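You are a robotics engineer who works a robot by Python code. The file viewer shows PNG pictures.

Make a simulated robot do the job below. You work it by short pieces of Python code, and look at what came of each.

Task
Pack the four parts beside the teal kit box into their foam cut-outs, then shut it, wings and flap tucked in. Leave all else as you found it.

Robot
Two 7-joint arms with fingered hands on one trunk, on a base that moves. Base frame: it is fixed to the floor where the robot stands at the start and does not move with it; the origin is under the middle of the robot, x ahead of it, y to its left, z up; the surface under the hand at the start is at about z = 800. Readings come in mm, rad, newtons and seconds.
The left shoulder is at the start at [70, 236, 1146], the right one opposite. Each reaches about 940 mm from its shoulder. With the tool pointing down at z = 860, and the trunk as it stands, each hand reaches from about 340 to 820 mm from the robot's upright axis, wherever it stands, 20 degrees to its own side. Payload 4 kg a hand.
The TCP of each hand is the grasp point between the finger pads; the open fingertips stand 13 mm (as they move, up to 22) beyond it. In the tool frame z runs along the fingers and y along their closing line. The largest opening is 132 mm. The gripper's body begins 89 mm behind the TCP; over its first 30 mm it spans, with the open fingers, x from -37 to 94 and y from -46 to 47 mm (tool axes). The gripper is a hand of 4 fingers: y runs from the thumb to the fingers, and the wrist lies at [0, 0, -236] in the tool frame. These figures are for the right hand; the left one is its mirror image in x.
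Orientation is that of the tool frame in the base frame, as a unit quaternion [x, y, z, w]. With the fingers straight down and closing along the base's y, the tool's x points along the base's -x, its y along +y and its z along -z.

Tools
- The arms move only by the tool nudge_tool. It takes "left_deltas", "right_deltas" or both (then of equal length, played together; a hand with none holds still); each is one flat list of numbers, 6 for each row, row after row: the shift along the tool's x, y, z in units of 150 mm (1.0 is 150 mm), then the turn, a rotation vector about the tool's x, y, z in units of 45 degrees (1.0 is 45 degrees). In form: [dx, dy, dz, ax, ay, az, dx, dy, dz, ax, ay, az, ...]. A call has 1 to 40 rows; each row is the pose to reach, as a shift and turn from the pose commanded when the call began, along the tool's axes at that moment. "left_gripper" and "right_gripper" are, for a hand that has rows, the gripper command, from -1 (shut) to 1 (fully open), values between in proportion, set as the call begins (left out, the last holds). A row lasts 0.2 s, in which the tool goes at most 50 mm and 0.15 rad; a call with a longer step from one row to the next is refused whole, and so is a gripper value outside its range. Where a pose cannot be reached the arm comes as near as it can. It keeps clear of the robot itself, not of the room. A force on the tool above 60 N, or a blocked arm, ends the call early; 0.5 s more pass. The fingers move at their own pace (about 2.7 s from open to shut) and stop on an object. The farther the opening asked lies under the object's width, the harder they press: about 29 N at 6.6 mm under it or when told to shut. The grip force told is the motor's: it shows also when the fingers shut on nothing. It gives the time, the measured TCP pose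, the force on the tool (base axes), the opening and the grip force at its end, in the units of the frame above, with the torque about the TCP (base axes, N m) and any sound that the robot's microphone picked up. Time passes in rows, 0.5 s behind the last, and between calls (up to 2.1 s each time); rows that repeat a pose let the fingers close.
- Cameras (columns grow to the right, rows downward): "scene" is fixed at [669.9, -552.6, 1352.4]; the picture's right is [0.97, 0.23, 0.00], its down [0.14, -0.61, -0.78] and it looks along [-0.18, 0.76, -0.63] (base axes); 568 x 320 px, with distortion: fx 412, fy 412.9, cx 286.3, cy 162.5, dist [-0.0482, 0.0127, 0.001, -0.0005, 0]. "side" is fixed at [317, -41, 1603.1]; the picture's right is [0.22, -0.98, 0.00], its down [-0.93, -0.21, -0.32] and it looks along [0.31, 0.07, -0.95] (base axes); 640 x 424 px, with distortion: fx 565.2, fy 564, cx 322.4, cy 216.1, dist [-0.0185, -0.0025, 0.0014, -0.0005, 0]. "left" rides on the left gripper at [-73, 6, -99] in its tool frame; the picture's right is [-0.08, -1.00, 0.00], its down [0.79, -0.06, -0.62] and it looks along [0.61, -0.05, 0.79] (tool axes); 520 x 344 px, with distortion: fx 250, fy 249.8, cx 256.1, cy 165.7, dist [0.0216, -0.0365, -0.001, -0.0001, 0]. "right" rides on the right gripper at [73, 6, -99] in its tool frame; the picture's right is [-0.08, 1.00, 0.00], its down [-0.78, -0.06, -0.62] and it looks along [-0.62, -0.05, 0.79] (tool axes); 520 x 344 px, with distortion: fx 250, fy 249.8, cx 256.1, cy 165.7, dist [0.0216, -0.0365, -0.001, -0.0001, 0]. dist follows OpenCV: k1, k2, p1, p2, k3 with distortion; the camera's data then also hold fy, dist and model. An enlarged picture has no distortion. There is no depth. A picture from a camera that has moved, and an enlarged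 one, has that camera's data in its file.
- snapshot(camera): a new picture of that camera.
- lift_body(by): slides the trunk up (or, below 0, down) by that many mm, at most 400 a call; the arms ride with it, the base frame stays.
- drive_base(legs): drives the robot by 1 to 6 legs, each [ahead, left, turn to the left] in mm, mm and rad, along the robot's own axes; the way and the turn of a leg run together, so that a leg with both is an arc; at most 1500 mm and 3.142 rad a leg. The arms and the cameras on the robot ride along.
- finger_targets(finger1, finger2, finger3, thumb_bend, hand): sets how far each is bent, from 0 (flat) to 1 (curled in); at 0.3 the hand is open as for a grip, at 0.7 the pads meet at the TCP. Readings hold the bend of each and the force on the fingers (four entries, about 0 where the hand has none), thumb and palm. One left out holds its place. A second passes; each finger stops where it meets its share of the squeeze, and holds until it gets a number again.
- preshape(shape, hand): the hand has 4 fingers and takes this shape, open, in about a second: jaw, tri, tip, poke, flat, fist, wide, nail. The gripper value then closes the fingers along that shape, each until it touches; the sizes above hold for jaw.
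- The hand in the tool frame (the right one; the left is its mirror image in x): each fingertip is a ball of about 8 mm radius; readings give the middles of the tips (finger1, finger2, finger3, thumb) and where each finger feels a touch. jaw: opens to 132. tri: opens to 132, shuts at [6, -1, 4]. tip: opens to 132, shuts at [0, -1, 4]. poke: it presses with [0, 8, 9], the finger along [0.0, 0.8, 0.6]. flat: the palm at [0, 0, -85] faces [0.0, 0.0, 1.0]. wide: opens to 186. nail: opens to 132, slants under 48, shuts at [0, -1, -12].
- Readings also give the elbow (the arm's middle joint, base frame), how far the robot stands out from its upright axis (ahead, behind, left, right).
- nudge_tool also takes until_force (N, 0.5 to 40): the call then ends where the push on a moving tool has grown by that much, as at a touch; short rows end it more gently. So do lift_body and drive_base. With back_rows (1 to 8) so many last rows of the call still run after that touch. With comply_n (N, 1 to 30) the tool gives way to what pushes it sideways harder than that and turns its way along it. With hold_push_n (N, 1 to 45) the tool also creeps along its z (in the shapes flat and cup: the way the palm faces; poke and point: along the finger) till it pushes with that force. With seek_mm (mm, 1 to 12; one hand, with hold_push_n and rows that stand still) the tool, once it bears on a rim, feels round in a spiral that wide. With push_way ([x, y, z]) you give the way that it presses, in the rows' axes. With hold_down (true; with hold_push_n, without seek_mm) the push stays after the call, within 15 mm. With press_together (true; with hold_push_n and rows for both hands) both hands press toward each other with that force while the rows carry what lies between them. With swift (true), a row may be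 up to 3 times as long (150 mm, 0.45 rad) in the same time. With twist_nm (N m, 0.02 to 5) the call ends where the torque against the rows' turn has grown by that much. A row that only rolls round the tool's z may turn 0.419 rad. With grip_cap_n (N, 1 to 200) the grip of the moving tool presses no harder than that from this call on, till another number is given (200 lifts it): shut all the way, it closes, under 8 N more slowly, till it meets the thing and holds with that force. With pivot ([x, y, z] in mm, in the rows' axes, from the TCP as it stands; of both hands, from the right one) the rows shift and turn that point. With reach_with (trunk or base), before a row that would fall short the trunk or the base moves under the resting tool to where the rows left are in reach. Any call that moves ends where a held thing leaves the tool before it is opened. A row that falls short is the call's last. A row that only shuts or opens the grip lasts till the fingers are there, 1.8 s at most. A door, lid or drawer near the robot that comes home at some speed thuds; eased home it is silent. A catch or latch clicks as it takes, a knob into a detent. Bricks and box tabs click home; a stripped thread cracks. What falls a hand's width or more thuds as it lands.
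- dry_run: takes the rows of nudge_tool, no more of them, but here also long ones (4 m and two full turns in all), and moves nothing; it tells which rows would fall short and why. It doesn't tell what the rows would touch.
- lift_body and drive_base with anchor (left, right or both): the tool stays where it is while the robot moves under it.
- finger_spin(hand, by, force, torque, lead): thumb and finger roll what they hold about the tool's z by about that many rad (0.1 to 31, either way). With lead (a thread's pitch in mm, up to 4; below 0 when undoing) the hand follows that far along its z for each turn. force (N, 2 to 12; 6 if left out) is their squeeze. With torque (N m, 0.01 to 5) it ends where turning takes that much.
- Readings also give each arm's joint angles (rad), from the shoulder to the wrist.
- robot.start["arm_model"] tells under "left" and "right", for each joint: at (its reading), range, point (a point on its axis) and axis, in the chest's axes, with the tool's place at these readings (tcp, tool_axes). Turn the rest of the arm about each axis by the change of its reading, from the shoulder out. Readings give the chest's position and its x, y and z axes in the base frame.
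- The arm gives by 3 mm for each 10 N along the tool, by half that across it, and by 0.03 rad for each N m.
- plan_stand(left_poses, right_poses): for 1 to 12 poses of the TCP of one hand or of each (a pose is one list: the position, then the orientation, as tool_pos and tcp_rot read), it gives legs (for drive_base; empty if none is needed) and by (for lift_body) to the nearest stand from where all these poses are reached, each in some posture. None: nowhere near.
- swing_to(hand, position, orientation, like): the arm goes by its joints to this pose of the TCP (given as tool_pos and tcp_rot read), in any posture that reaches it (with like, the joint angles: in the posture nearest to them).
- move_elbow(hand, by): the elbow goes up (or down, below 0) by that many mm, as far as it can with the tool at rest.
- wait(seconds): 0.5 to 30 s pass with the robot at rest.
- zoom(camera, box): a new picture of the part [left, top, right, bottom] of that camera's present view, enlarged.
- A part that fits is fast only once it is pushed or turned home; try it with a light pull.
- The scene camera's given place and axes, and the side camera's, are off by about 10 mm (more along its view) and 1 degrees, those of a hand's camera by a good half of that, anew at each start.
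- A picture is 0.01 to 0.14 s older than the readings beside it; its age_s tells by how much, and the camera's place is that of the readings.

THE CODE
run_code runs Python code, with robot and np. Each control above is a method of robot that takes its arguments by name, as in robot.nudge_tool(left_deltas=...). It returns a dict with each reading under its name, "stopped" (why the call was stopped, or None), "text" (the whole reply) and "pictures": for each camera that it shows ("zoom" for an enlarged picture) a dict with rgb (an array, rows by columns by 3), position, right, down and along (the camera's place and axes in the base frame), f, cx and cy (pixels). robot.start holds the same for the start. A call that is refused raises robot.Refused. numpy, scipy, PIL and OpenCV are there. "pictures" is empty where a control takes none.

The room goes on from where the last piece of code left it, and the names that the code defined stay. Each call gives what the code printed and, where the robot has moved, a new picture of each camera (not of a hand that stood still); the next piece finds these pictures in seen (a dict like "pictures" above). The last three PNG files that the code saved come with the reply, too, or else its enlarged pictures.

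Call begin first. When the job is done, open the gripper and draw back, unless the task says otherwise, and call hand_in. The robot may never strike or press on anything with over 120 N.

Request:
begin()

```text
The code runs in /workdir/runs/start0.
clock: 0.0
left_tool_pos: [527.5, 164.9, 1009.0]
left_tcp_rot: [0.0, 1.0, 0.0, -0.001]
left_force: [0.0, 0.6, -0.8]
left_ft_torque: [0.03, 0.03, -0.02]
left_width: 131.8
left_grip_force: 0.0
left_shape: jaw
left_bend: [0.3, 0.3, 0.3, 0.3]
left_finger forces: [0.0, 0.0, 0.0, 0.1, 0.0, 0.1]
left_fingertips: [[-22.9, 73.8, 5.6], [0.1, 74.4, 5.3], [22.6, 74.9, 4.6], [-0.8, -76.3, 3.7]]
left_joint angles: [2.21, 0.52, -1.939, 1.726, -1.461, 0.532, -2.009]
left_elbow: [329.0, 380.1, 1323.5]
right_tool_pos: [464.2, -221.8, 1011.9]
right_tcp_rot: [0.001, 1.0, 0.0, -0.001]
right_force: [-0.1, -0.2, -0.3]
right_ft_torque: [0.01, 0.02, -0.02]
right_width: 131.7
right_grip_force: 0.0
right_shape: jaw
right_bend: [0.3, 0.3, 0.3, 0.3]
right_finger forces: [0.1, 0.0, 0.0, 0.0, 0.1, 0.0]
right_fingertips: [[23.3, 74.0, 5.5], [-0.1, 74.7, 5.2], [-22.9, 74.2, 4.5], [-0.1, -74.7, 3.8]]
right_joint angles: [2.337, 0.74, -1.984, 2.011, -1.461, 0.546, 1.183]
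right_elbow: [275.7, -447.8, 1329.4]
trunk travel left (down, up): [-625.0, 315.0]
robot x, y, heading: [0.6, 0.6, -0.003]
stands out: [628.0, 288.0, 459.0, 526.0]
chest position: [4.6, 0.2, 1145.7]
chest axes: [[1.0, 0.0, -0.0035], [0.0, 1.0, 0.0003], [0.0035, -0.0003, 1.0]]
at 0 s; pictures: scene, right, left, side
```

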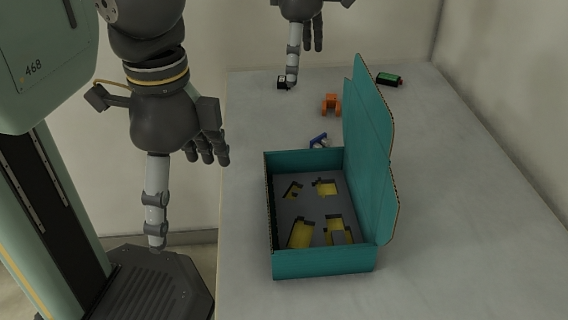

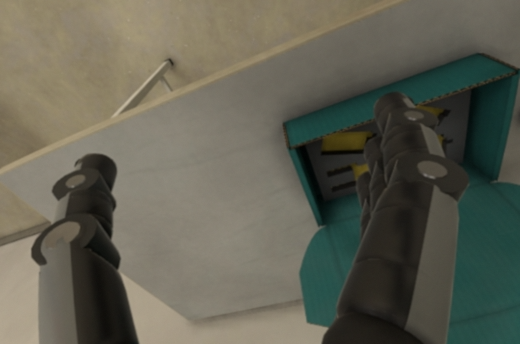

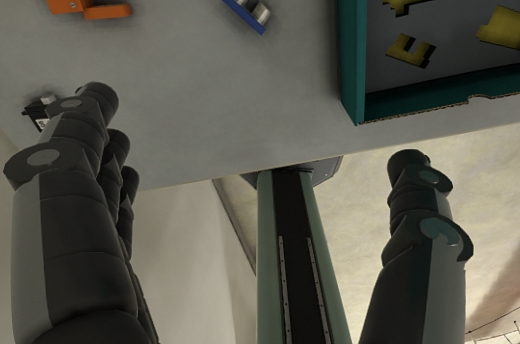

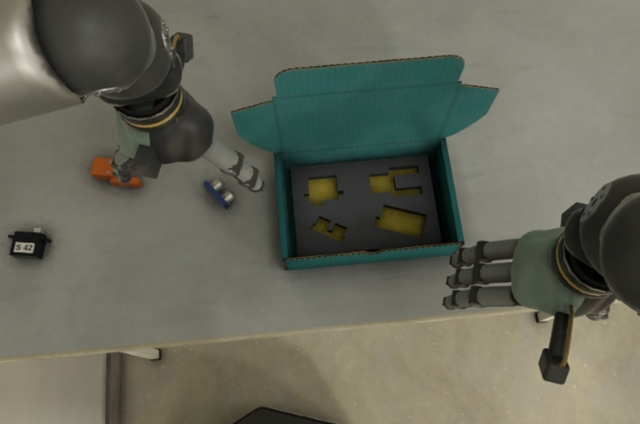

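```python
import numpy as np, cv2, json
from PIL import Image
print(robot.start.keys())
print(robot.start['arm_model'])
for k,v in robot.start['pictures'].items():
    print(k, {a:b for a,b in v.items() if a!='rgb'})
r=robot.zoom(camera='side', box=[220,40,510,290])
print(r['text'])
r2=robot.zoom(camera='scene', box=[240,40,430,290])
r3=robot.zoom(camera='side', box=[0,120,270,290])
```

```text
dict_keys(['stopped', 'text', 'clock', 'left_tool_pos', 'left_tcp_rot', 'left_force', 'left_ft_torque', 'left_width', 'left_grip_force', 'left_shape', 'left_bend', 'left_finger forces', 'left_fingertips', 'left_joint angles', 'left_elbow', 'right_tool_pos', 'right_tcp_rot', 'right_force', 'right_ft_torque', 'right_width', 'right_grip_force', 'right_shape', 'right_bend', 'right_finger forces', 'right_fingertips', 'right_joint angles', 'right_elbow', 'trunk travel left (down, up)', 'robot x, y, heading', 'stands out', 'chest position', 'chest axes', 'pictures', 'arm_model'])
{'left': {'at': [2.20906, 0.51924, -1.93993, 1.72613, -1.46102, 0.5318, -2.008], 'range': [[-1.15192, 2.96706], [-0.40143, 2.56563], [-2.56563, 2.56563], [0.03491, 2.51327], [-1.46608, 1.46608], [-2.00713, 2.00713], [-3.00197, 3.00197]], 'point': [[66.0, 162.6, 0.5], [66.0, 235.8, 0.4], [138.4, 287.6, 54.6], [326.0, 382.8, 180.6], [482.6, 148.7, 170.8], [519.0, 165.5, 103.4], [519.3, 165.5, 48.4]], 'axis': [[0.0, -1.0, 0.0003], [-0.5986, 0.0002, 0.801], [-0.6954, -0.4964, -0.5196], [0.4149, 0.313, -0.8543], [-0.7779, -0.3651, -0.5115], [-0.4237, 0.9058, -0.0021], [-0.0056, -0.0003, 1.0]], 'slides': [False, False, False, False, False, False, False], 'tcp': [520.4, 165.6, -132.9], 'tool_axes': [[-1.0, -0.0004, -0.0056], [-0.0004, 1.0, 0.0003], [0.0056, 0.0003, -1.0]]}, 'right': {'at': [2.33647, 0.74019, -1.98461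, 2.01027, -1.46119, 0.54664, 1.18333], 'range': [[-1.15192, 2.96706], [-0.40143, 2.56563], [-2.56563, 2.56563], [0.03491, 2.51327], [-1.46608, 1.46608], [-2.00713, 2.00713], [-3.00197, 3.00197]], 'point': [[66.0, -161.9, 0.6], [66.0, -235.2, 0.6], [121.3, -305.5, 54.1], [272.9, -448.2, 183.4], [417.8, -206.6, 174.2], [456.0, -222.0, 107.4], [456.3, -222.1, 52.4]], 'axis': [[0.0, -1.0, 0.0003], [0.6956, -0.0002, -0.7185], [0.5304, -0.6743, 0.5137], [-0.4419, 0.2972, 0.8464], [0.7879, -0.3226, 0.5246], [0.378, 0.9258, 0.0015], [0.0058, -0.0007, -1.0]], 'slides': [False, False, False, False, False, False, False], 'tcp': [457.4, -222.2, -128.9], 'tool_axes': [[-1.0, 0.0002, -0.0058], [0.0002, 1.0, -0.0007], [0.0058, -0.0007, -1.0]]}}
scene {'position': array([ 669.9, -552.6, 1352.4]), 'right': array([0.9742, 0.2257, 0.    ]), 'down': array([ 0.1424, -0.6146, -0.7759]), 'along': array([-0.1751,  0.7559, -0.6308]), 'f': 412.0, 'cx': 286.3, 'cy': 162.5, 'fy': 412.9, 'dist': array([-0.0482,  0.0127,  0.001 , -0.0005,  0.    ]), 'model': 'radial', 'age_s': 0.123}
right {'position': array([ 391.2, -217.5, 1112.8]), 'right': array([ 7.840e-02,  9.969e-01, -9.000e-04]), 'down': array([ 0.7858, -0.0611,  0.6154]), 'along': array([ 0.6134, -0.0489, -0.7882]), 'f': 250.0, 'cx': 256.1, 'cy': 165.7, 'fy': 249.8, 'dist': array([ 0.0216, -0.0365, -0.001 , -0.0001,  0.    ]), 'model': 'radial', 'age_s': 0.048}
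left {'position': array([ 601.7,  171.9, 1108.4]), 'right': array([ 7.79e-02, -9.97e-01, -7.00e-04]), 'down': array([-0.7841, -0.0618,  0.6176]), 'along': array([-0.6157, -0.0476, -0.7865]), 'f': 250.0, 'cx': 256.1, 'cy': 165.7, 'fy': 249.8, 'dist': array([ 0.0216, -0.0365, -0.001 , -0.0001,  0.    ]), 'model': 'radial', 'age_s': 0.025}
side {'position': array([ 317. ,  -41. , 1603.1]), 'right': array([ 0.2174, -0.9761,  0.    ]), 'down': array([-0.9264, -0.2064, -0.315 ]), 'along': array([ 0.3075,  0.0685, -0.9491]), 'f': 565.2, 'cx': 322.4, 'cy': 216.1, 'fy': 564.0, 'dist': array([-0.0185, -0.0025,  0.0014, -0.0005,  0.    ]), 'model': 'radial', 'age_s': 0.079}
1.68 times; it has an f, cx and cy of its own
at 0 s; pictures: 002_zoom.png, 003_zoom.png, 004_zoom.png
```

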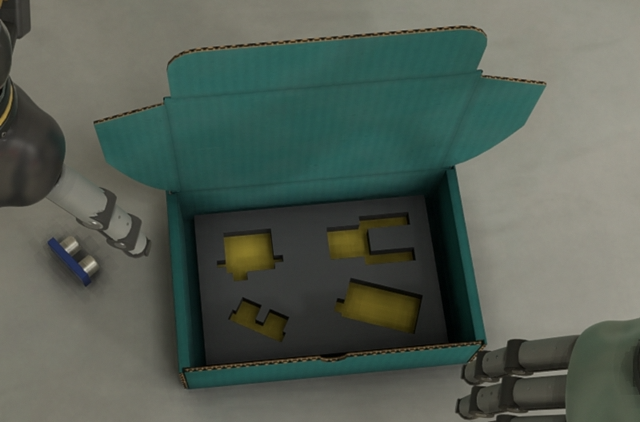

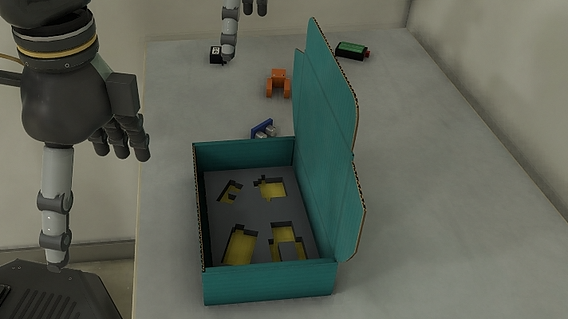

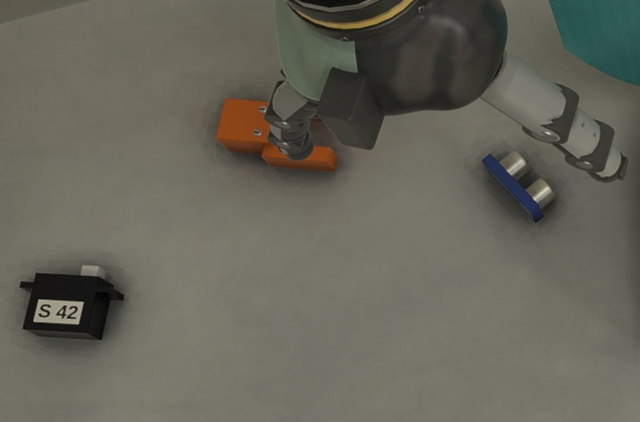

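```python
from scipy.spatial.transform import Rotation as Rot, Slerp
np.set_printoptions(precision=3, suppress=True, linewidth=160)
def ray(p,u,v):
    fx=p['f']; fy=p.get('fy',fx)
    if p.get('dist') is not None and np.any(np.array(p['dist'])!=0):
        K=np.array([[fx,0,p['cx']],[0,fy,p['cy']],[0,0,1.]])
        x,y=cv2.undistortPoints(np.array([[[u,v]]],float),K,np.array(p['dist'],float))[0,0]
    else:
        x=(u-p['cx'])/fx; y=(v-p['cy'])/fy
    d=np.array(p['right'])*x+np.array(p['down'])*y+np.array(p['along'])
    return np.array(p['position'],float), d/np.linalg.norm(d)
def onz(p,u,v,z):
    o,d=ray(p,u,v); return o+d*(z-o[2])/d[2]
def proj(p,X):
    X=np.atleast_2d(np.array(X,float))-np.array(p['position'])
    c=np.stack([X@np.array(p['right']),X@np.array(p['down']),X@np.array(p['along'])],1)
    fx=p['f']; fy=p.get('fy',fx)
    K=np.array([[fx,0,p['cx']],[0,fy,p['cy']],[0,0,1.]])
    dist=np.array(p['dist'],float) if p.get('dist') is not None else np.zeros(5)
    return cv2.projectPoints(c,np.zeros(3),np.zeros(3),K,dist)[0][:,0,:]
def tri(obs):
    A=np.zeros((3,3)); b=np.zeros(3); R=[]
    for p,u,v in obs:
        o,d=ray(p,u,v); M=np.eye(3)-np.outer(d,d); A+=M; b+=M@o; R.append((o,M))
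    X=np.linalg.solve(A,b)
    return X,[float(np.linalg.norm(M@(X-o))) for o,M in R]
def save(name,img): Image.fromarray(np.asarray(img).astype(np.uint8)).save(name)
def Z(cam,box):
    r=robot.zoom(camera=cam,box=[int(b) for b in box]); return r['pictures']['zoom']
S0=robot.start['pictures']
zb_side=r['pictures']['zoom']; zb_scene=r2['pictures']['zoom']
print({a:b for a,b in zb_side.items() if a!='rgb'}, zb_side['rgb'].shape)
za=Z('scene',[265,60,415,155])
zb=Z('side',[285,150,445,256])
zc=Z('scene',[250,140,410,290])
```

```text
{'position': array([ 317. ,  -41. , 1603.1]), 'right': array([ 0.217, -0.976,  0.   ]), 'down': array([-0.926, -0.206, -0.315]), 'along': array([ 0.307,  0.069, -0.949]), 'f': 948.5, 'cx': 247.7, 'cy': 297.9, 'age_s': 0.079} (422, 640, 3)
at 0 s; pictures: 005_zoom.png, 006_zoom.png, 007_zoom.png
```

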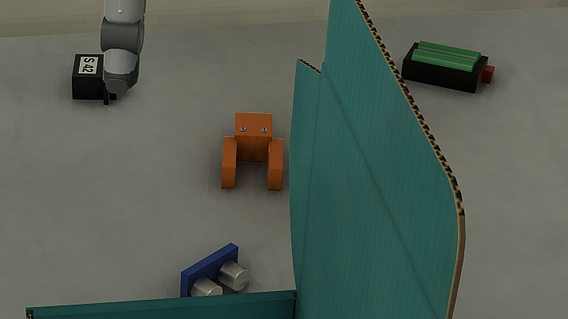

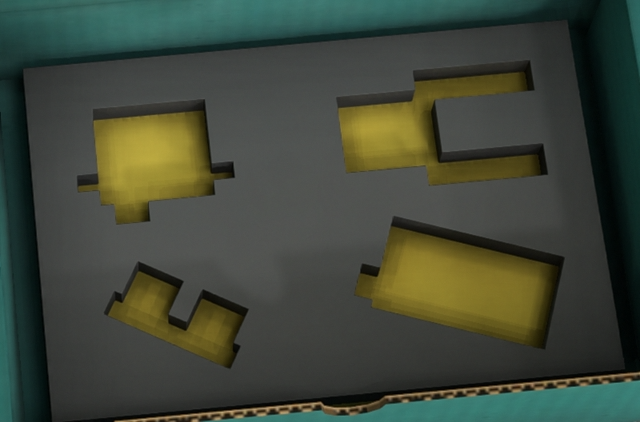

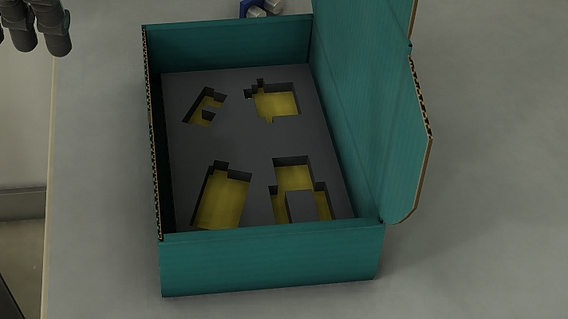

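```python
sd,sc=S0['side'],S0['scene']
pts={
 'front-left top':((zb_side,183,372),(zc,144,27)),
 'front-right top':((zb_side,482,343),(zc,160,238)),
 'back-right top':((zb_side,453,168),(zc,385,222)),
 'back-left top':((zb_side,170,193),(zc,312,14)),
 'foam back-left':((zb,24,68),(zc,308,62)),
 'servo hole c1':((zb,93,108),(zc,293,81)),
 'servo hole c2':((zb,205,100),(zc,301,114)),
 'fork c':((zb,337,97),(zc,308,156)),
 'bat c':((zb,394,217),(zc,252,172)),
 'lid corner L':((zb_side,166,99),(za,322,62)),
 'wing tip L':((zb_side,95,123),(za,298,60)),
 'wing tip R':((zb_side,546,84),(zc,431,137)),
 'lid corner R':((zb_side,482,74),(zc,411,50)),
}
for k,v in pts.items(): print(k,tri(v))
print('servo',onz(sd,28,245,815),onz(sc,283,82,815))
print('fork',onz(sd,115,170,815),onz(sc,331,103,815))
print('sens',onz(sd,219,192,815),onz(sc,319,141,815))
print('bat',onz(sc,389,79,815))
print('edge',onz(sd,0,359,800),onz(sd,530,310,800),onz(sc,215,319,800),onz(sc,227,72,800),onz(sc,430,62,800))
```

```text
front-left top (array([485.349,  49.907, 865.009]), [1.4965925441398307, 1.4965925441397228])
front-right top (array([ 560.637, -180.003,  865.723]), [1.163721805035209, 1.1637218050351055])
back-right top (array([ 710.996, -133.042,  867.45 ]), [2.922785886007936, 2.9227858860081266])
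back-left top (array([632.781,  96.927, 870.291]), [1.444820477442974, 1.4448204774427766])
foam back-left (array([634.803,  78.683, 827.895]), [1.6213368125153247, 1.6213368125152916])
servo hole c1 (array([624.853,  49.831, 827.096]), [1.501831443759098, 1.5018314437591702])
servo hole c2 (array([637.615,   9.768, 825.554]), [1.3937281274368134, 1.3937281274368485])
fork c (array([649.878, -38.258, 824.569]), [1.305928532566394, 1.3059285325664938])
bat c (array([607.441, -67.695, 825.671]), [1.618167815987583, 1.6181678159878077])
lid corner L (array([ 635.143,   87.982, 1022.912]), [0.711002860312834, 0.7110028603129378])
wing tip L (array([619.388, 138.771, 996.586]), [0.5833426210684898, 0.583342621068491])
wing tip R (array([ 723.308, -173.644,  995.054]), [1.192635802304939, 1.1926358023050991])
lid corner R (array([ 706.875, -123.723, 1017.015]), [1.1824005741922048, 1.1824005741921262])
servo [436.566 423.286 815.   ] [433.557 427.853 815.   ]
fork [576.196 338.423 815.   ] [576.927 347.855 815.   ]
sens [575.902 174.633 815.   ] [574.186 180.954 815.   ]
bat [715.549 512.727 815.   ]
edge [275.661 408.561 800.   ] [ 503.917 -302.065  800.   ] [ 496.775 -265.298  800.   ] [253.12  478.231 800.   ] [836.811 685.821 800.   ]
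at 0 s; pictures: none, as the robot has not moved
```

```python
ST={'r':robot.start}
def upd(r):
    if 'left_tool_pos' in r: ST['r']=r
    return r
def pose(h):
    r=ST['r']; return np.array(r[h+'_tool_pos'],float), Rot.from_quat(r[h+'_tcp_rot'])
def down(yaw_deg, tx=0, ty=0):
    # fingers down; yaw 0 = closing along base y ; then tilt about tool x, y
    return Rot.from_euler('z',yaw_deg,degrees=True)*Rot.from_quat([0,1,0,0])*Rot.from_euler('xy',[tx,ty],degrees=True)
def mkrows(h,wps,step=40,astep=0.12,start=None):
    p0,R0=start if start is not None else pose(h); rows=[]; pp,Rp=p0,R0
    for p,R in wps:
        p=np.array(p,float); R=Rp if R is None else R
        ang=(Rp.inv()*R).magnitude()
        n=max(1,int(np.ceil(max(np.linalg.norm(p-pp)/step,ang/astep))))
        rv=(Rp.inv()*R).as_rotvec()
        for i in range(1,n+1):
            t=i/n; pi=pp+(p-pp)*t; Ri=Rp*Rot.from_rotvec(rv*t)
            rows.append(list(R0.inv().apply(pi-p0)/150)+list((R0.inv()*Ri).as_rotvec()/(np.pi/4)))
        pp,Rp=p,R
    return rows
def flat(rows): return [float(x) for r in rows for x in r]
def brief(r,h):
    p=np.array(r[h+'_tool_pos']); 
    print(h,'t',r['clock'],'pos',p,'q',r[h+'_tcp_rot'],'F',r[h+'_force'],'T',r[h+'_ft_torque'],'w',r[h+'_width'],'g',r[h+'_grip_force'],'stopped',r['stopped'])
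    extra=[l for l in r['text'].split('\n') if not any(l.startswith(k) for k in ('clock','left_','right_','trunk travel','robot x','stands out','chest'))]
    if extra: print('   ',' | '.join(extra))
def go(h,wps,step=40,astep=0.12,grip=None,hold=0,quiet=False,**kw):
    if isinstance(wps,tuple): wps=[wps]
    rows=mkrows(h,wps,step,astep); rows+= [rows[-1]]*hold
    assert len(rows)<=40,len(rows)
    a={h+'_deltas':flat(rows)}
    if grip is not None: a[h+'_gripper']=float(grip)
    r=upd(robot.nudge_tool(**a,**kw))
    if not quiet: brief(r,h)
    return r
def dry(h,wps,step=40,astep=0.12):
    if isinstance(wps,tuple): wps=[wps]
    rows=mkrows(h,wps,step,astep)
    r=robot.dry_run(**{h+'_deltas':flat(rows)}); print(r['text']); return r
dry('left',([480,330,1000],down(0)))
dry('left',([715,513,850],down(0)))
dry('left',([436,423,830],down(0)))
r=go('left',([500,330,1020],down(0)))
print(r['text'])
```

```text
every row is in reach
left fingertips at the last pose, as now bent (base frame): [[502.0, 404.0, 995.0], [479.0, 404.0, 995.0], [456.0, 404.0, 995.0], [479.0, 254.0, 996.0]]
left hand would fall short: row 10, 11 (row 10: joint 3, 7 at its end (1 is at the shoulder); short by 31.0 mm and 0.0 rad; another posture of the arm reaches the last pose; with reach_with the robot looks for a place from which the rows are in reach)
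left fingertips at the last pose, as now bent (base frame): [[737.0, 588.0, 846.0], [714.0, 588.0, 846.0], [691.0, 588.0, 846.0], [714.0, 438.0, 847.0]]
every row is in reach
left fingertips at the last pose, as now bent (base frame): [[458.0, 498.0, 825.0], [435.0, 498.0, 825.0], [412.0, 497.0, 825.0], [435.0, 347.0, 826.0]]
left t 1.8 pos [ 500.1  325.2 1018.5] q [0.0, 1.0, -0.001, 0.0] F [-0.4, -0.1, 0.4] T [-0.01, 0.01, 0.0] w 131.9 g 0.0 stopped stopped in row 5 (left hand): the arm was blocked (forearm on something outside); the commanded pose is now the measured one
    left joints allow a turn about the tool's z of: [0.698, -5.236] | the left forearm leant on something, up to 18 N | stops so far: 1 | stopped in row 5 (left hand): the arm was blocked (forearm on something outside); the commanded pose is now the measured one
clock: 1.8
left_tool_pos: [500.1, 325.2, 1018.5]
left_tcp_rot: [0.0, 1.0, -0.001, 0.0]
left_force: [-0.4, -0.1, 0.4]
left_ft_torque: [-0.01, 0.01, 0.0]
left_width: 131.9
left_grip_force: 0.0
left_shape: jaw
left_bend: [0.3, 0.3, 0.3, 0.3]
left_finger forces: [0.0, 0.1, 0.0, 0.0, 0.0, 0.1]
left_fingertips: [[-22.9, 73.8, 5.6], [0.1, 74.4, 5.3], [22.6, 74.9, 4.6], [-0.8, -76.3, 3.7]]
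left_joint angles: [2.541, 0.778, -2.382, 1.84, -1.363, 0.6, -2.292]
left_elbow: [238.6, 464.1, 1346.8]
right_tool_pos: [464.1, -221.3, 1012.2]
right_tcp_rot: [0.001, 1.0, 0.0, -0.001]
right_force: [-0.1, -0.5, -0.1]
right_ft_torque: [0.02, -0.01, -0.03]
right_width: 131.7
right_grip_force: 0.0
right_shape: jaw
right_bend: [0.3, 0.3, 0.3, 0.3]
right_finger forces: [0.1, 0.0, 0.1, 0.0, 0.0, 0.0]
right_fingertips: [[23.3, 74.0, 5.5], [-0.1, 74.7, 5.2], [-22.9, 74.2, 4.5], [-0.1, -74.7, 3.8]]
right_joint angles: [2.334, 0.74, -1.984, 2.011, -1.459, 0.546, 1.185]
right_elbow: [277.9, -447.9, 1327.4]
left joints allow a turn about the tool's z of: [0.698, -5.236]
the left forearm leant on something, up to 18 N
trunk travel left (down, up): [-626.0, 314.0]
robot x, y, heading: [0.6, 0.6, -0.003]
stands out: [600.0, 288.0, 548.0, 526.0]
chest position: [3.0, 0.4, 1145.8]
chest axes: [[1.0, 0.0002, -0.0032], [-0.0002, 1.0, 0.0003], [0.0032, -0.0003, 1.0]]
stops so far: 1
stopped in row 5 (left hand): the arm was blocked (forearm on something outside); the commanded pose is now the measured one
at 2 s; pictures: scene, left, side
```

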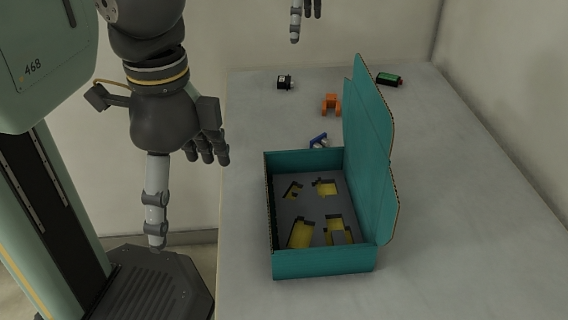

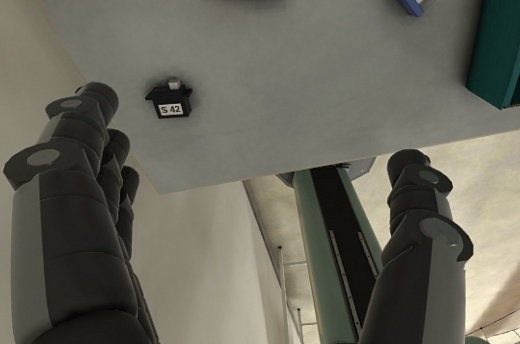

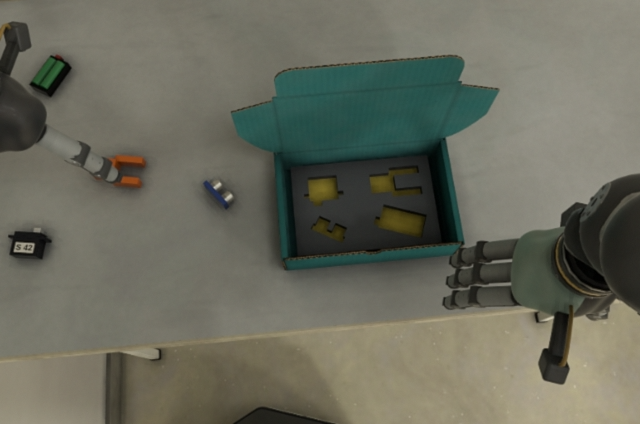

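```python
L1=seen['left']; sd1=seen['side']
for uv in [(243,181),(262,240),(283,310)]:
    X=onz(L1,*uv,0); print('floor line',X, X@np.array([-0.31,0.95,0]))
for uv in [(160,193),(100,100)]:
    X=onz(L1,*uv,800); print('table end',X, X@np.array([-0.31,0.95,0]))
for uv in [(122,360),(122,420),(107,360),(107,420)]:
    X=onz(sd,*uv,0); print('side floor line',X, X@np.array([-0.31,0.95,0]))
r=go('left',([515,230,1015],down(0)))
print(r['left_elbow'],r['stands out'])
```

```text
floor line [-425.148  328.285    0.   ] 443.6665149601019
floor line [-999.593  160.588    0.   ] 462.4326631535296
floor line [-2188.616  -170.022     0.   ] 516.9497037315639
table end [250.037 475.394 800.   ] 374.11312054104246
table end [419.179 527.765 800.   ] 371.43076515235225
side floor line [306.907 523.649   0.   ] 402.32486960569764
side floor line [157.772 472.964   0.   ] 400.40638290448777
side floor line [297.766 564.248   0.   ] 443.7284242102696
side floor line [148.857 512.303   0.   ] 440.54210146823186
left t 3.4 pos [ 512.7  230.6 1015.2] q [0.0, 1.0, -0.001, 0.0] F [0.1, 0.0, 0.6] T [0.01, -0.01, -0.02] w 131.9 g 0.1 stopped None
    left joints allow a turn about the tool's z of: [1.047, -5.061] | stops so far: 1
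[280.1, 415.2, 1358.3] [613.0, 288.0, 497.0, 525.0]
at 3 s; pictures: scene, left, side
```

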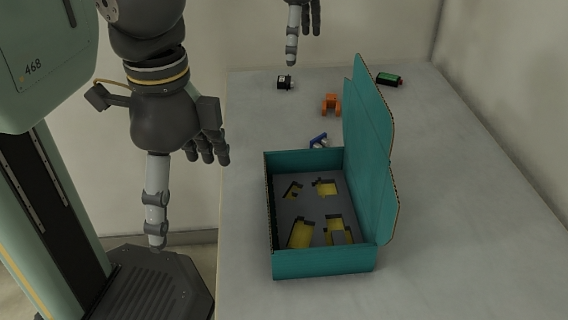

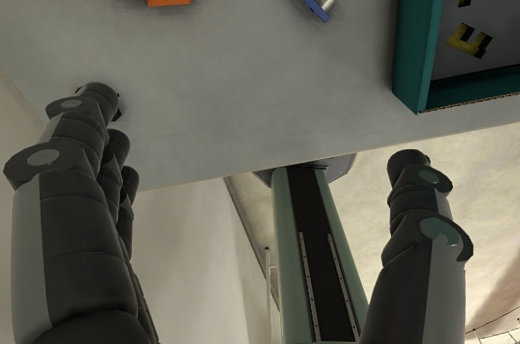

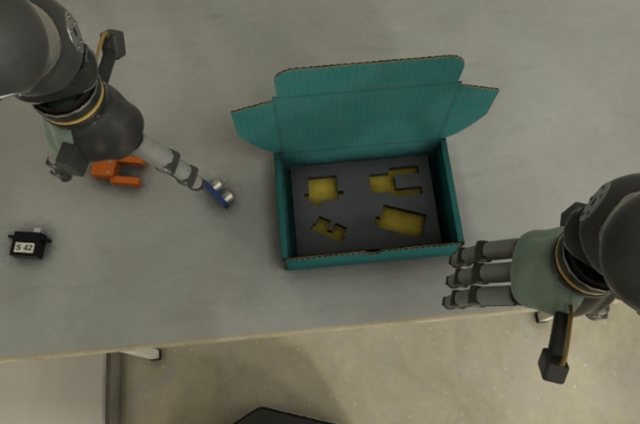

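```python
from scipy.optimize import least_squares
AM=robot.start['arm_model']
EA=np.array([np.cos(np.radians(18)),np.sin(np.radians(18)),0]); EN=np.array([-EA[1],EA[0],0]); EZ=np.array([0,0,1.])
def T2B(a,n,z): return a*EA+n*EN+z*EZ
def B2T(p): p=np.asarray(p,float); return np.stack([p@EA,p@EN,p[...,2]],-1)
def fk(h,q):
    m=AM[h]; R=np.eye(3); t=np.zeros(3); pts=[]
    for i in range(7):
        pt=np.array(m['point'][i]); ax=np.array(m['axis'][i]); ax=ax/np.linalg.norm(ax)
        pts.append(R@pt+t)
        Ri=Rot.from_rotvec(ax*(q[i]-m['at'][i])).as_matrix()
        t=R@(pt-Ri@pt)+t; R=R@Ri
    return R@np.array(m['tcp'])+t, R@np.array(m['tool_axes']).T, np.array(pts)
def chest():
    r=ST['r']; return np.array(r['chest position']), np.array(r['chest axes']).T
def iksols(h,p,R,cp,cR,N=30,seed=0):
    rng=np.random.default_rng(seed); lo,hi=np.array(AM[h]['range']).T
    pl=cR.T@(p-cp); Rl=cR.T@R.as_matrix(); out=[]
    def f(q):
        a,b,_=fk(h,q); return np.r_[(a-pl)/300,Rot.from_matrix(Rl.T@b).as_rotvec()]
    for k in range(N):
        s=least_squares(f,lo+(hi-lo)*rng.uniform(.1,.9,7),bounds=(lo,hi),max_nfev=60)
        if s.cost<1e-6:
            e=cR@fk(h,s.x)[2][3]+cp; out.append((s.x,e,np.min(np.minimum(s.x-lo,hi-s.x))))
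    return out
cp,cR=chest()
a,b,pp=fk('left',ST['r']['left_joint angles']); print(cR@a+cp, ST['r']['left_tool_pos'], cR@pp[3]+cp, ST['r']['left_elbow'])
R0=S0['right']
for uv in [(0,172),(190,320),(300,308),(430,0)]: print(B2T(onz(R0,*uv,800)))
print('floor',B2T(onz(R0,0,240,0)),B2T(onz(R0,35,230,0)), 'foot',B2T(onz(R0,168,62,20)), 'left foot', B2T(onz(sd,158,355,20)))
print('base front', B2T(onz(sd,260,408,200)),onz(sd,260,408,200),onz(sd,335,423,200))
import time
for zc_ in (1146,1300,1430):
  for (ba,bn) in ((50,-200),):
    cp_=T2B(ba,bn,zc_); cR_=Rot.from_euler('z',18,degrees=True).as_matrix()
    t=time.time()
    s=iksols('left',T2B(545,269,815),down(18),cp_,cR_,N=20)
    print(zc_,len(s),time.time()-t)
    for q,e,mg in sorted(s,key=lambda x:x[1]@EN)[::2]: print('   ',q,B2T(e),round(mg,2))
```

```text
[ 507.847  230.66  1016.677] [512.7, 230.6, 1015.2] [ 279.328  416.106 1358.771] [280.1, 415.2, 1358.3]
[ 381.132 -818.652  800.   ]
[1007.91  -838.223  800.   ]
[1054.144 -502.836  800.   ]
[ 395.885 -167.483  800.   ]
floor [ 1028.369 -2747.903     0.   ] [ 1044.363 -2348.881     0.   ] foot [ 444.34  -784.885   20.   ] left foot [455.866 298.325  20.   ]
base front [291.944  10.157 200.   ] [274.516  99.876 200.   ] [280.333 -79.418 200.   ]
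1146 11 5.854309558868408
    [ 1.613 -0.191  1.687  1.593  1.462  0.042 -1.402] [ 462.801    0.59  1158.65 ] 0.0
    [ 2.102  0.026  2.363  1.724  0.71   0.421 -1.717] [ 425.683   66.956 1303.904] 0.2
    [ 2.228  0.165  2.564  1.751  0.402  0.485 -1.868] [ 400.545  110.104 1334.014] 0.0
    [-0.769  2.35   0.134  1.724 -0.718  0.418 -2.425] [ 309.952  279.918 1303.006] 0.22
    [-0.98   2.081  0.644  1.659 -1.155  0.242 -2.623] [ 284.51   329.703 1229.749] 0.17
    [ 1.687  1.185 -1.789  1.593 -1.463  0.042 -2.735] [ 274.911  346.07  1158.618] 0.0
1300 5 6.493391513824463
    [ 1.612 -0.017  2.238  1.464  0.911  0.11  -1.47 ] [ 464.252   54.819 1296.473] 0.33
    [ 0.282  0.346  0.093  1.45   0.981 -1.937  0.428] [237.827 156.374 996.704] 0.07
    [ 1.396  1.081 -1.888  1.424 -1.096 -0.014 -2.789] [ 301.336  328.273 1258.348] 0.21
1430 8 6.49533748626709
    [ 1.014 -0.053  1.668  0.966  1.139 -0.377 -0.857] [ 410.961   48.591 1244.753] 0.33
    [ 1.368  0.142  2.48   1.122  0.683  0.153 -1.433] [ 445.458  104.252 1338.669] 0.09
    [ 0.387  0.581 -0.052  0.921 -1.231 -0.978  2.549] [ 255.986  225.141 1173.155] 0.23
    [ 1.058  0.885 -1.776  1.064 -0.891 -0.004 -2.93 ] [ 325.586  285.259 1305.963] 0.07
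at 3 s; pictures: none, as the robot has not moved
```

```python
def status():
    r=ST['r']
    print('base',r['robot x, y, heading'],'T',B2T(np.r_[r['robot x, y, heading'][:2],0]),'chest',r['chest position'],'out',r['stands out'])
    for h in ('left','right'):
        print(h,'tcpT',B2T(np.array(r[h+'_tool_pos'])),'elbowT',B2T(np.array(r[h+'_elbow'])),'q',r[h+'_joint angles'])
r=upd(robot.lift_body(by=200)); print(r['stopped']); status()
d=T2B(0,-200,0)
r=upd(robot.drive_base(legs=[[float(d[0]),float(d[1]),0]])); print(r['stopped']); status()
r=upd(robot.drive_base(legs=[[0,0,float(np.radians(18)-r['robot x, y, heading'][2])]])); print(r['stopped']); status()
```

```text
None
base [0.6, 0.6, -0.003] T [0.756 0.385 0.   ] chest [4.1, -1.0, 1346.7] out [613.0, 288.0, 495.0, 525.0]
left tcpT [ 557.675   59.48  1215.4  ] elbowT [ 392.467  305.998 1560.1  ] q [2.44, 0.606, -2.243, 1.841, -1.283, 0.63, -2.054]
right tcpT [ 374.282 -356.088 1212.7  ] elbowT [ 126.068 -510.335 1529.6  ] q [2.337, 0.738, -1.984, 2.009, -1.463, 0.55, 1.183]
None
base [63.5, -193.9, -0.001] T [   0.474 -204.032    0.   ] chest [68.2, -194.1, 1344.1] out [613.0, 288.0, 493.0, 527.0]
left tcpT [ 558.432 -144.329 1215.9  ] elbowT [ 390.924  105.144 1560.9  ] q [2.442, 0.606, -2.243, 1.841, -1.285, 0.632, -2.054]
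right tcpT [ 372.349 -559.759 1213.2  ] elbowT [ 121.114 -715.863 1528.4  ] q [2.337, 0.74, -1.983, 2.011, -1.463, 0.55, 1.185]
None
base [63.8, -192.7, 0.304] T [   1.13  -202.984    0.   ] chest [67.0, -192.6, 1345.1] out [613.0, 288.0, 494.0, 526.0]
left tcpT [ 512.568   23.561 1215.3  ] elbowT [ 279.888  209.987 1560.8  ] q [2.442, 0.606, -2.243, 1.841, -1.285, 0.632, -2.054]
right tcpT [ 465.011 -426.995 1213.7  ] elbowT [ 274.371 -650.314 1523.5  ] q [2.337, 0.738, -1.984, 2.009, -1.463, 0.55, 1.183]
at 10 s; pictures: scene, right, left, side
```

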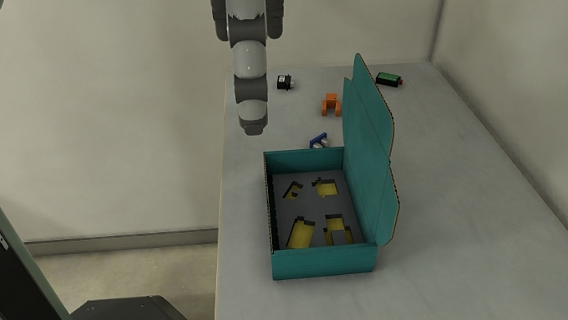

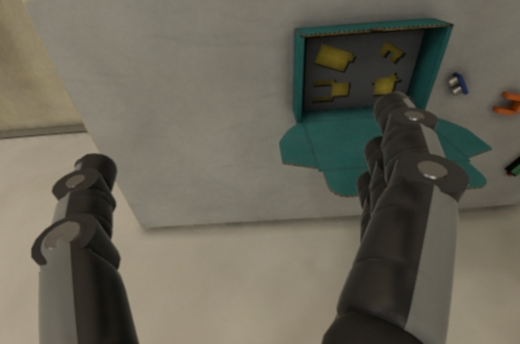

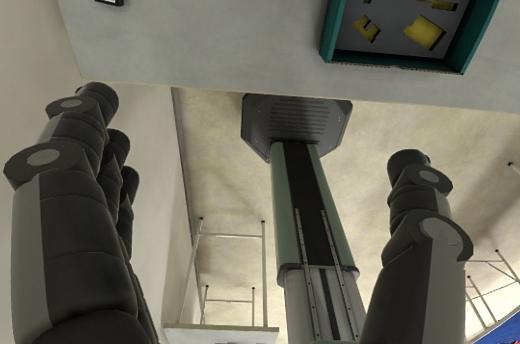

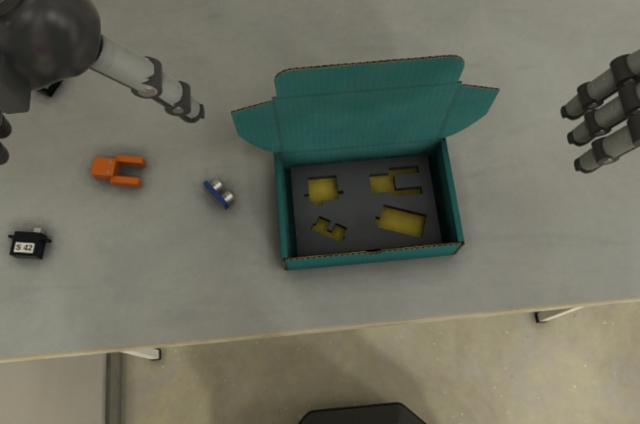

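```python
def ZC(cam,u,v,k=6):
    W,H={'side':(640,424),'scene':(568,320),'left':(520,344),'right':(520,344)}[cam]
    w,h=W/k,H/k
    l=min(max(0,u-w/2),W-w); t=min(max(0,v-h/2),H-h)
    return Z(cam,[round(l),round(t),round(l+w),round(t+h)])
def mosaic(ps,cols=2,name='m.png'):
    ims=[p['rgb'] if isinstance(p,dict) else p for p in ps]
    H=max(i.shape[0] for i in ims); W=max(i.shape[1] for i in ims)
    rows=(len(ims)+cols-1)//cols; M=np.zeros((rows*H,cols*W,3),np.uint8)
    for k,i in enumerate(ims): M[(k//cols)*H:(k//cols)*H+i.shape[0],(k%cols)*W:(k%cols)*W+i.shape[1]]=i
    save(name,M); return W,H
REF={}
REF['servo_sd']=ZC('side',30,244); REF['fork_sd']=ZC('side',118,170); REF['sens_sd']=ZC('side',219,192)
REF['servo_sc']=ZC('scene',285,82); REF['fork_sc']=ZC('scene',331,104); REF['sens_sc']=ZC('scene',318,141); REF['bat_sc']=ZC('scene',389,79)
REF['h_servo']=ZC('side',325,208); REF['h_fork']=ZC('side',397,183); REF['h_bat']=ZC('side',400,220)
print(mosaic([REF[k] for k in ('servo_sd','fork_sd','sens_sd','h_servo','h_fork','h_bat')],name='m1.png'))
print(mosaic([REF[k] for k in ('servo_sc','fork_sc','sens_sc','bat_sc')],name='m2.png'))
```

```text
(640, 422)
(568, 319)
at 10 s; pictures: m1.png, m2.png
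```

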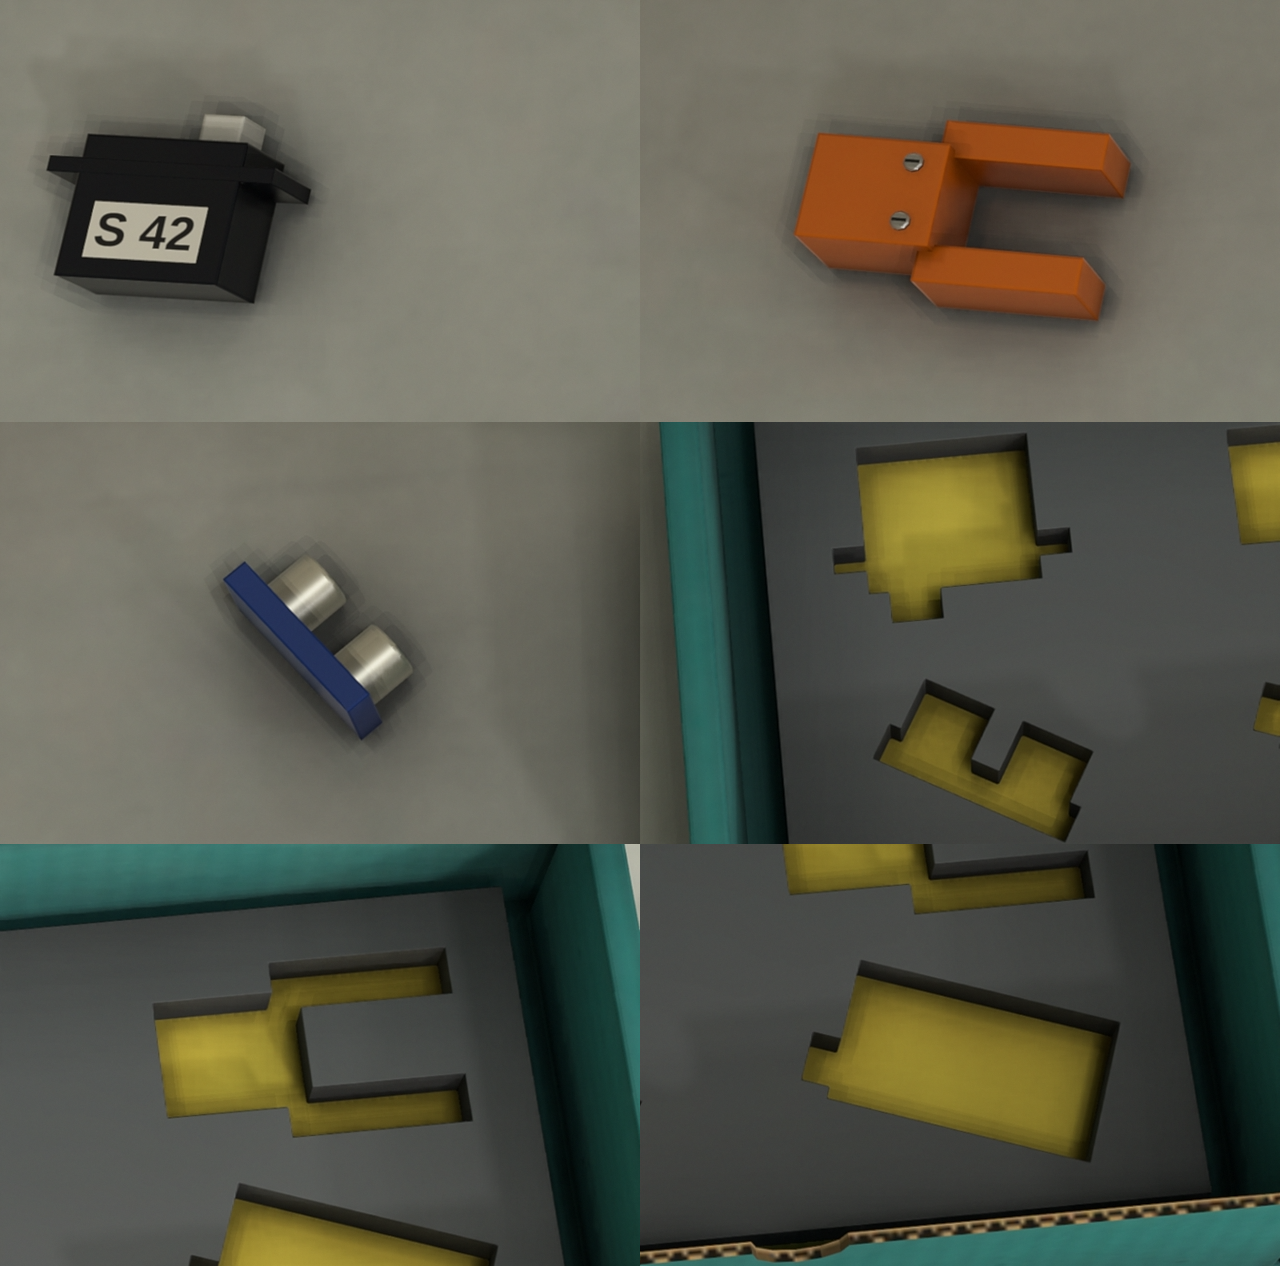

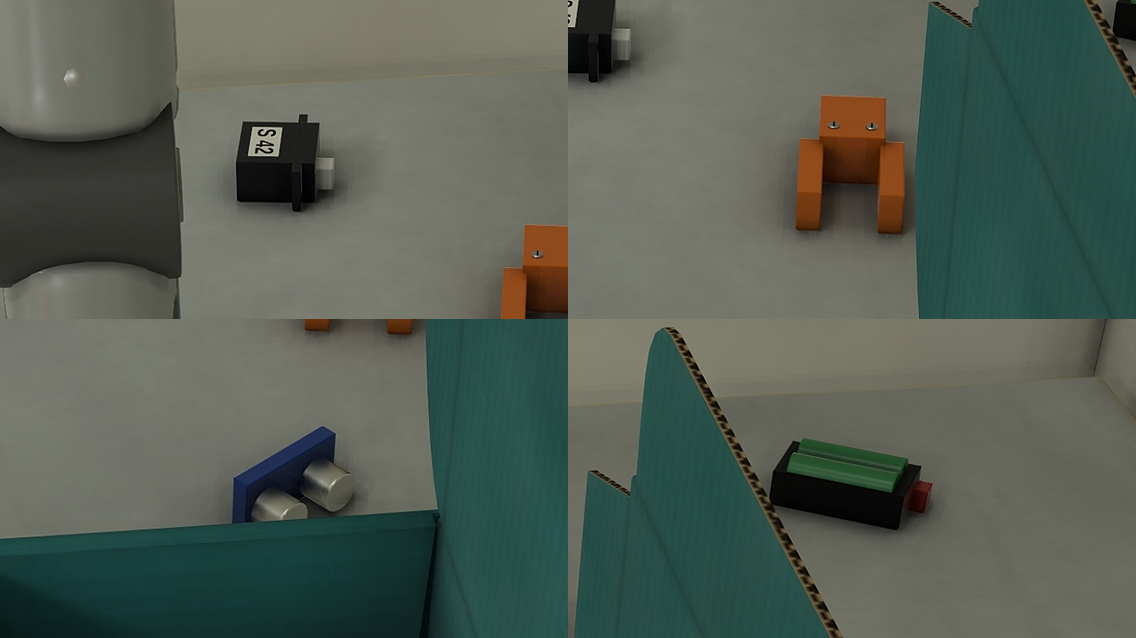

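```python
def dT(yaw,tx=0,ty=0): return down(18+yaw,tx,ty)
def W(a,n,z,yaw=None,tx=0,ty=0): return (T2B(a,n,z), None if yaw is None else dT(yaw,tx,ty))
def yawT(R):
    y=R.apply([0,1,0]); return (np.degrees(np.arctan2(y[1],y[0]))-90-18+90)%360-90
def st(h='left'):
    r=ST['r']; p,R=pose(h)
    print(h,'tcpT',B2T(p),'yaw %.1f'%yawT(R),'zT',B2T(R.apply([0,0,1])),'elbowT',B2T(np.array(r[h+'_elbow'])),'q',r[h+'_joint angles'],'F',B2T(np.array(r[h+'_force'])),'w',r[h+'_width'],'g',r[h+'_grip_force'],'stop',r['stopped'])
def G(h,*wps,**kw):
    r=go(h,list(wps),quiet=True,**kw); st(h)
    extra=[l for l in r['text'].split('\n') if not any(l.startswith(k) for k in ('clock','left_','right_','trunk travel','robot x','stands out','chest','stops so far','left joints allow','right joints allow'))]
    if extra: print('   ',' | '.join(extra))
    return r
r=G('left',W(500,40,1080,45))
r=G('left',W(500,40,960,90))
r=upd(robot.preshape(shape='tip',hand='left')); print(r['left_fingertips'],r['left_bend'],r['left_width'])
H1=ZC('scene',290,60,2)
r=G('left',W(500,40,960,90),grip=-0.45,hold=10); print(r['left_fingertips'],r['left_bend'],r['left_width'])
H2=ZC('scene',290,60,2)
```

```text
left tcpT [ 501.458   41.471 1080.5  ] yaw 45.2 zT [ 0.    -0.002 -1.   ] elbowT [ 309.965  243.009 1484.3  ] q [2.171, 0.724, -2.241, 1.96, -1.176, 0.311, -1.201] F [-0.568 -0.131  0.7  ] w 131.9 g 0.0 stop None
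left tcpT [498.615  41.133 959.9  ] yaw 89.7 zT [-0.    -0.003 -1.   ] elbowT [ 343.681  246.459 1398.2  ] q [1.831, 0.735, -2.173, 1.876, -1.107, 0.058, -0.476] F [ 0.321 -0.63  -0.1  ] w 131.9 g 0.0 stop None
[[-22.9, 102.3, -12.0], [0.1, 74.4, 5.3], [22.3, 102.2, -13.0], [-0.8, -76.3, 3.7]] [0.01, 0.3, 0.01, 0.28] 131.9
left tcpT [500.517  40.515 959.1  ] yaw 90.0 zT [ 0.001 -0.004 -1.   ] elbowT [ 341.993  243.853 1400.2  ] q [1.829, 0.73, -2.169, 1.869, -1.108, 0.061, -0.469] F [-0.345 -0.414  0.2  ] w 35.2 g 0.0 stop None
[[-22.7, 102.4, -11.5], [0.1, 24.6, 4.7], [23.1, 101.3, -10.0], [0.0, -28.3, 4.3]] [0.02, 0.59, 0.02, 0.59] 35.2
at 17 s; pictures: scene, left, side, 032_zoom.png, 034_zoom.png
```

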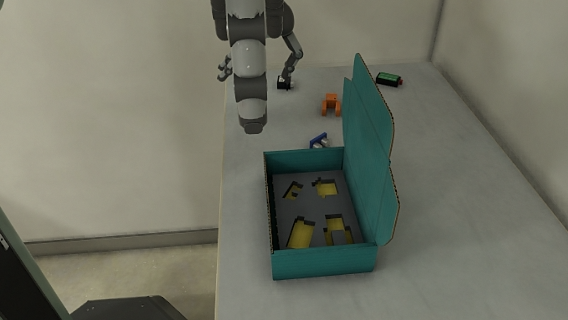

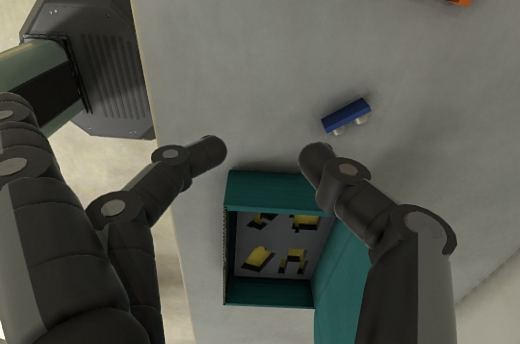

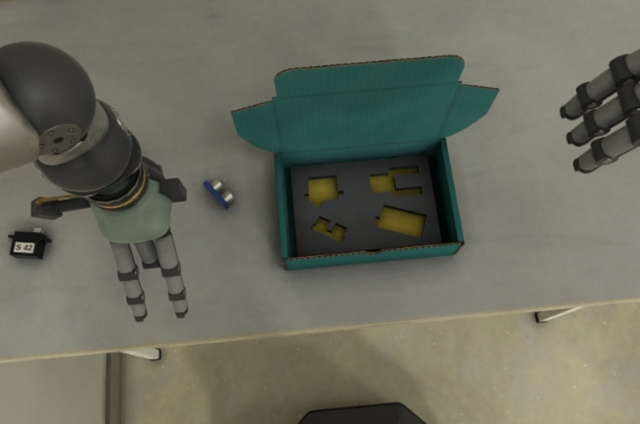

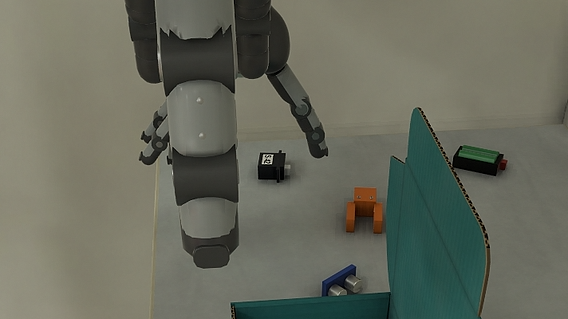

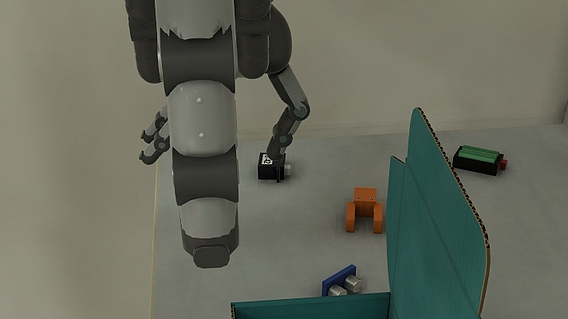

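```python
r=G('right',W(340,-520,1040,0))
r=upd(robot.preshape(shape='jaw',hand='left'))
r=G('left',W(500,40,940,90),grip=-0.5,hold=10); print(r['left_fingertips'],r['left_bend'],r['left_width'])
H2=ZC('scene',268,55,2.5)
```

```text
right tcpT [ 340.37  -521.294 1038.8  ] yaw -0.2 zT [-0.002 -0.002 -1.   ] elbowT [ 192.161 -756.087 1420.7  ] q [2.255, 1.211, -2.32, 2.466, -1.335, 0.063, 1.175] F [ 0.575 -0.818  0.7  ] w 131.7 g 0.0 stop None
left tcpT [499.637  39.749 940.7  ] yaw 90.1 zT [-0.     0.007 -1.   ] elbowT [ 345.75  240.53 1385.9 ] q [1.789, 0.712, -2.178, 1.843, -1.087, 0.033, -0.476] F [ 0.133 -0.884  0.   ] w 33.6 g 0.1 stop None
[[-22.7, 22.9, 5.2], [0.1, 22.1, 5.4], [23.0, 23.1, 5.1], [0.6, -27.1, 3.8]] [0.61, 0.61, 0.61, 0.59] 33.6
at 23 s; pictures: scene, right, left, side, 039_zoom.png
```

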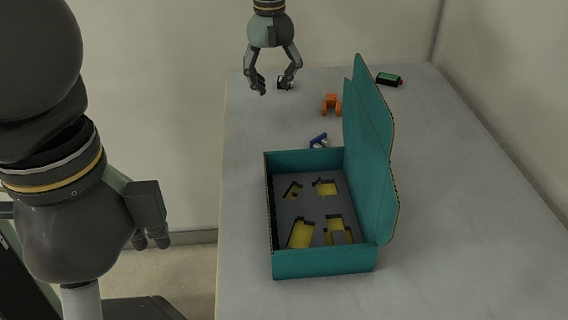

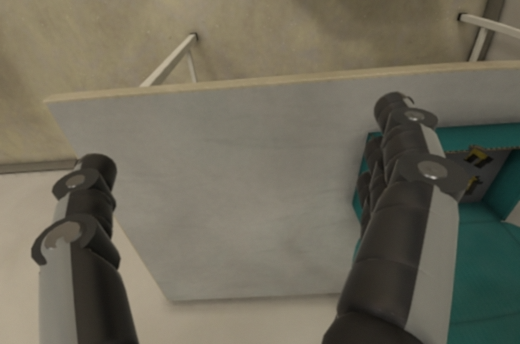

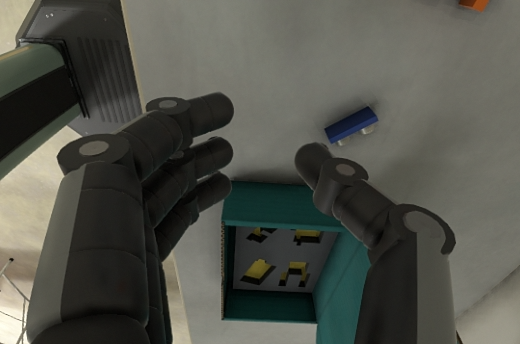

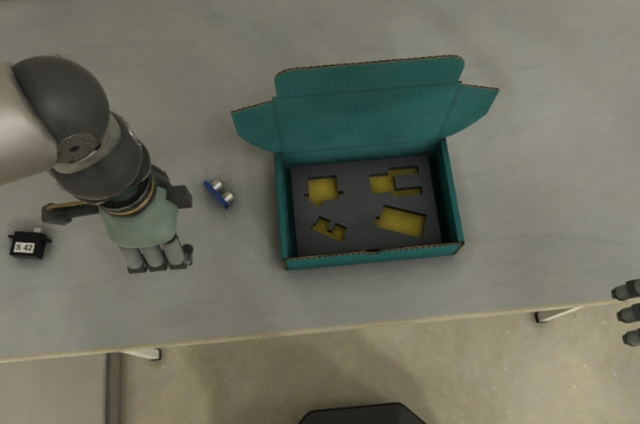

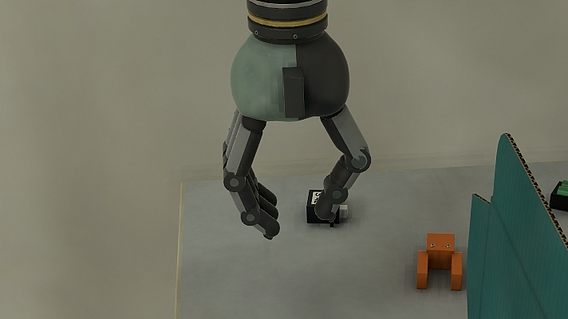

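```python
def ontool(p,u,v,h,axis,val):
    o,d=ray(p,u,v); P,R=pose(h); o=R.inv().apply(o-P); d=R.inv().apply(d)
    return o+d*(val-o[axis])/d[axis]
for n_,uv,x in [('f pip',(233,184),32),('f pip out',(223,184),23),('f dip',(249,218),32),('f tip',(270,230),23),('t j1',(361,160),10),('t j1 out',(372,158),0),('t j2',(337,197),10),('t tip',(324,212),0),('palm l',(231,80),0),('palm r',(350,80),0),('wrist l',(247,15),0),('wrist r',(328,15),0)]:
    print(n_,ontool(H2,*uv,'left',0,x))
P,R=pose('left')
Hs=ZC('side',120,200,2.5)
print(R.inv().apply(tri([(H2,294,68),(seen['side'],188,187)])[0]-P),R.inv().apply(tri([(H2,294,116),(seen['side'],192,197)])[0]-P))
```

```text
f pip [ 32.     46.292 -38.882]
f pip out [ 23.     54.448 -34.618]
f dip [32.    35.108 -7.855]
f tip [23.    18.202  9.241]
t j1 [ 10.    -58.607 -44.481]
t j1 out [  0.    -68.955 -40.979]
t j2 [ 10.    -39.108 -11.845]
t tip [  0.    -28.995   7.213]
palm l [   0.      43.085 -110.988]
palm r [   0.     -49.735 -107.819]
wrist l [   0.      28.196 -160.2  ]
wrist r [   0.     -32.426 -158.475]
[  63.046   -3.054 -143.465] [  59.791   -4.257 -107.109]
at 23 s; pictures: 041_zoom.png
```

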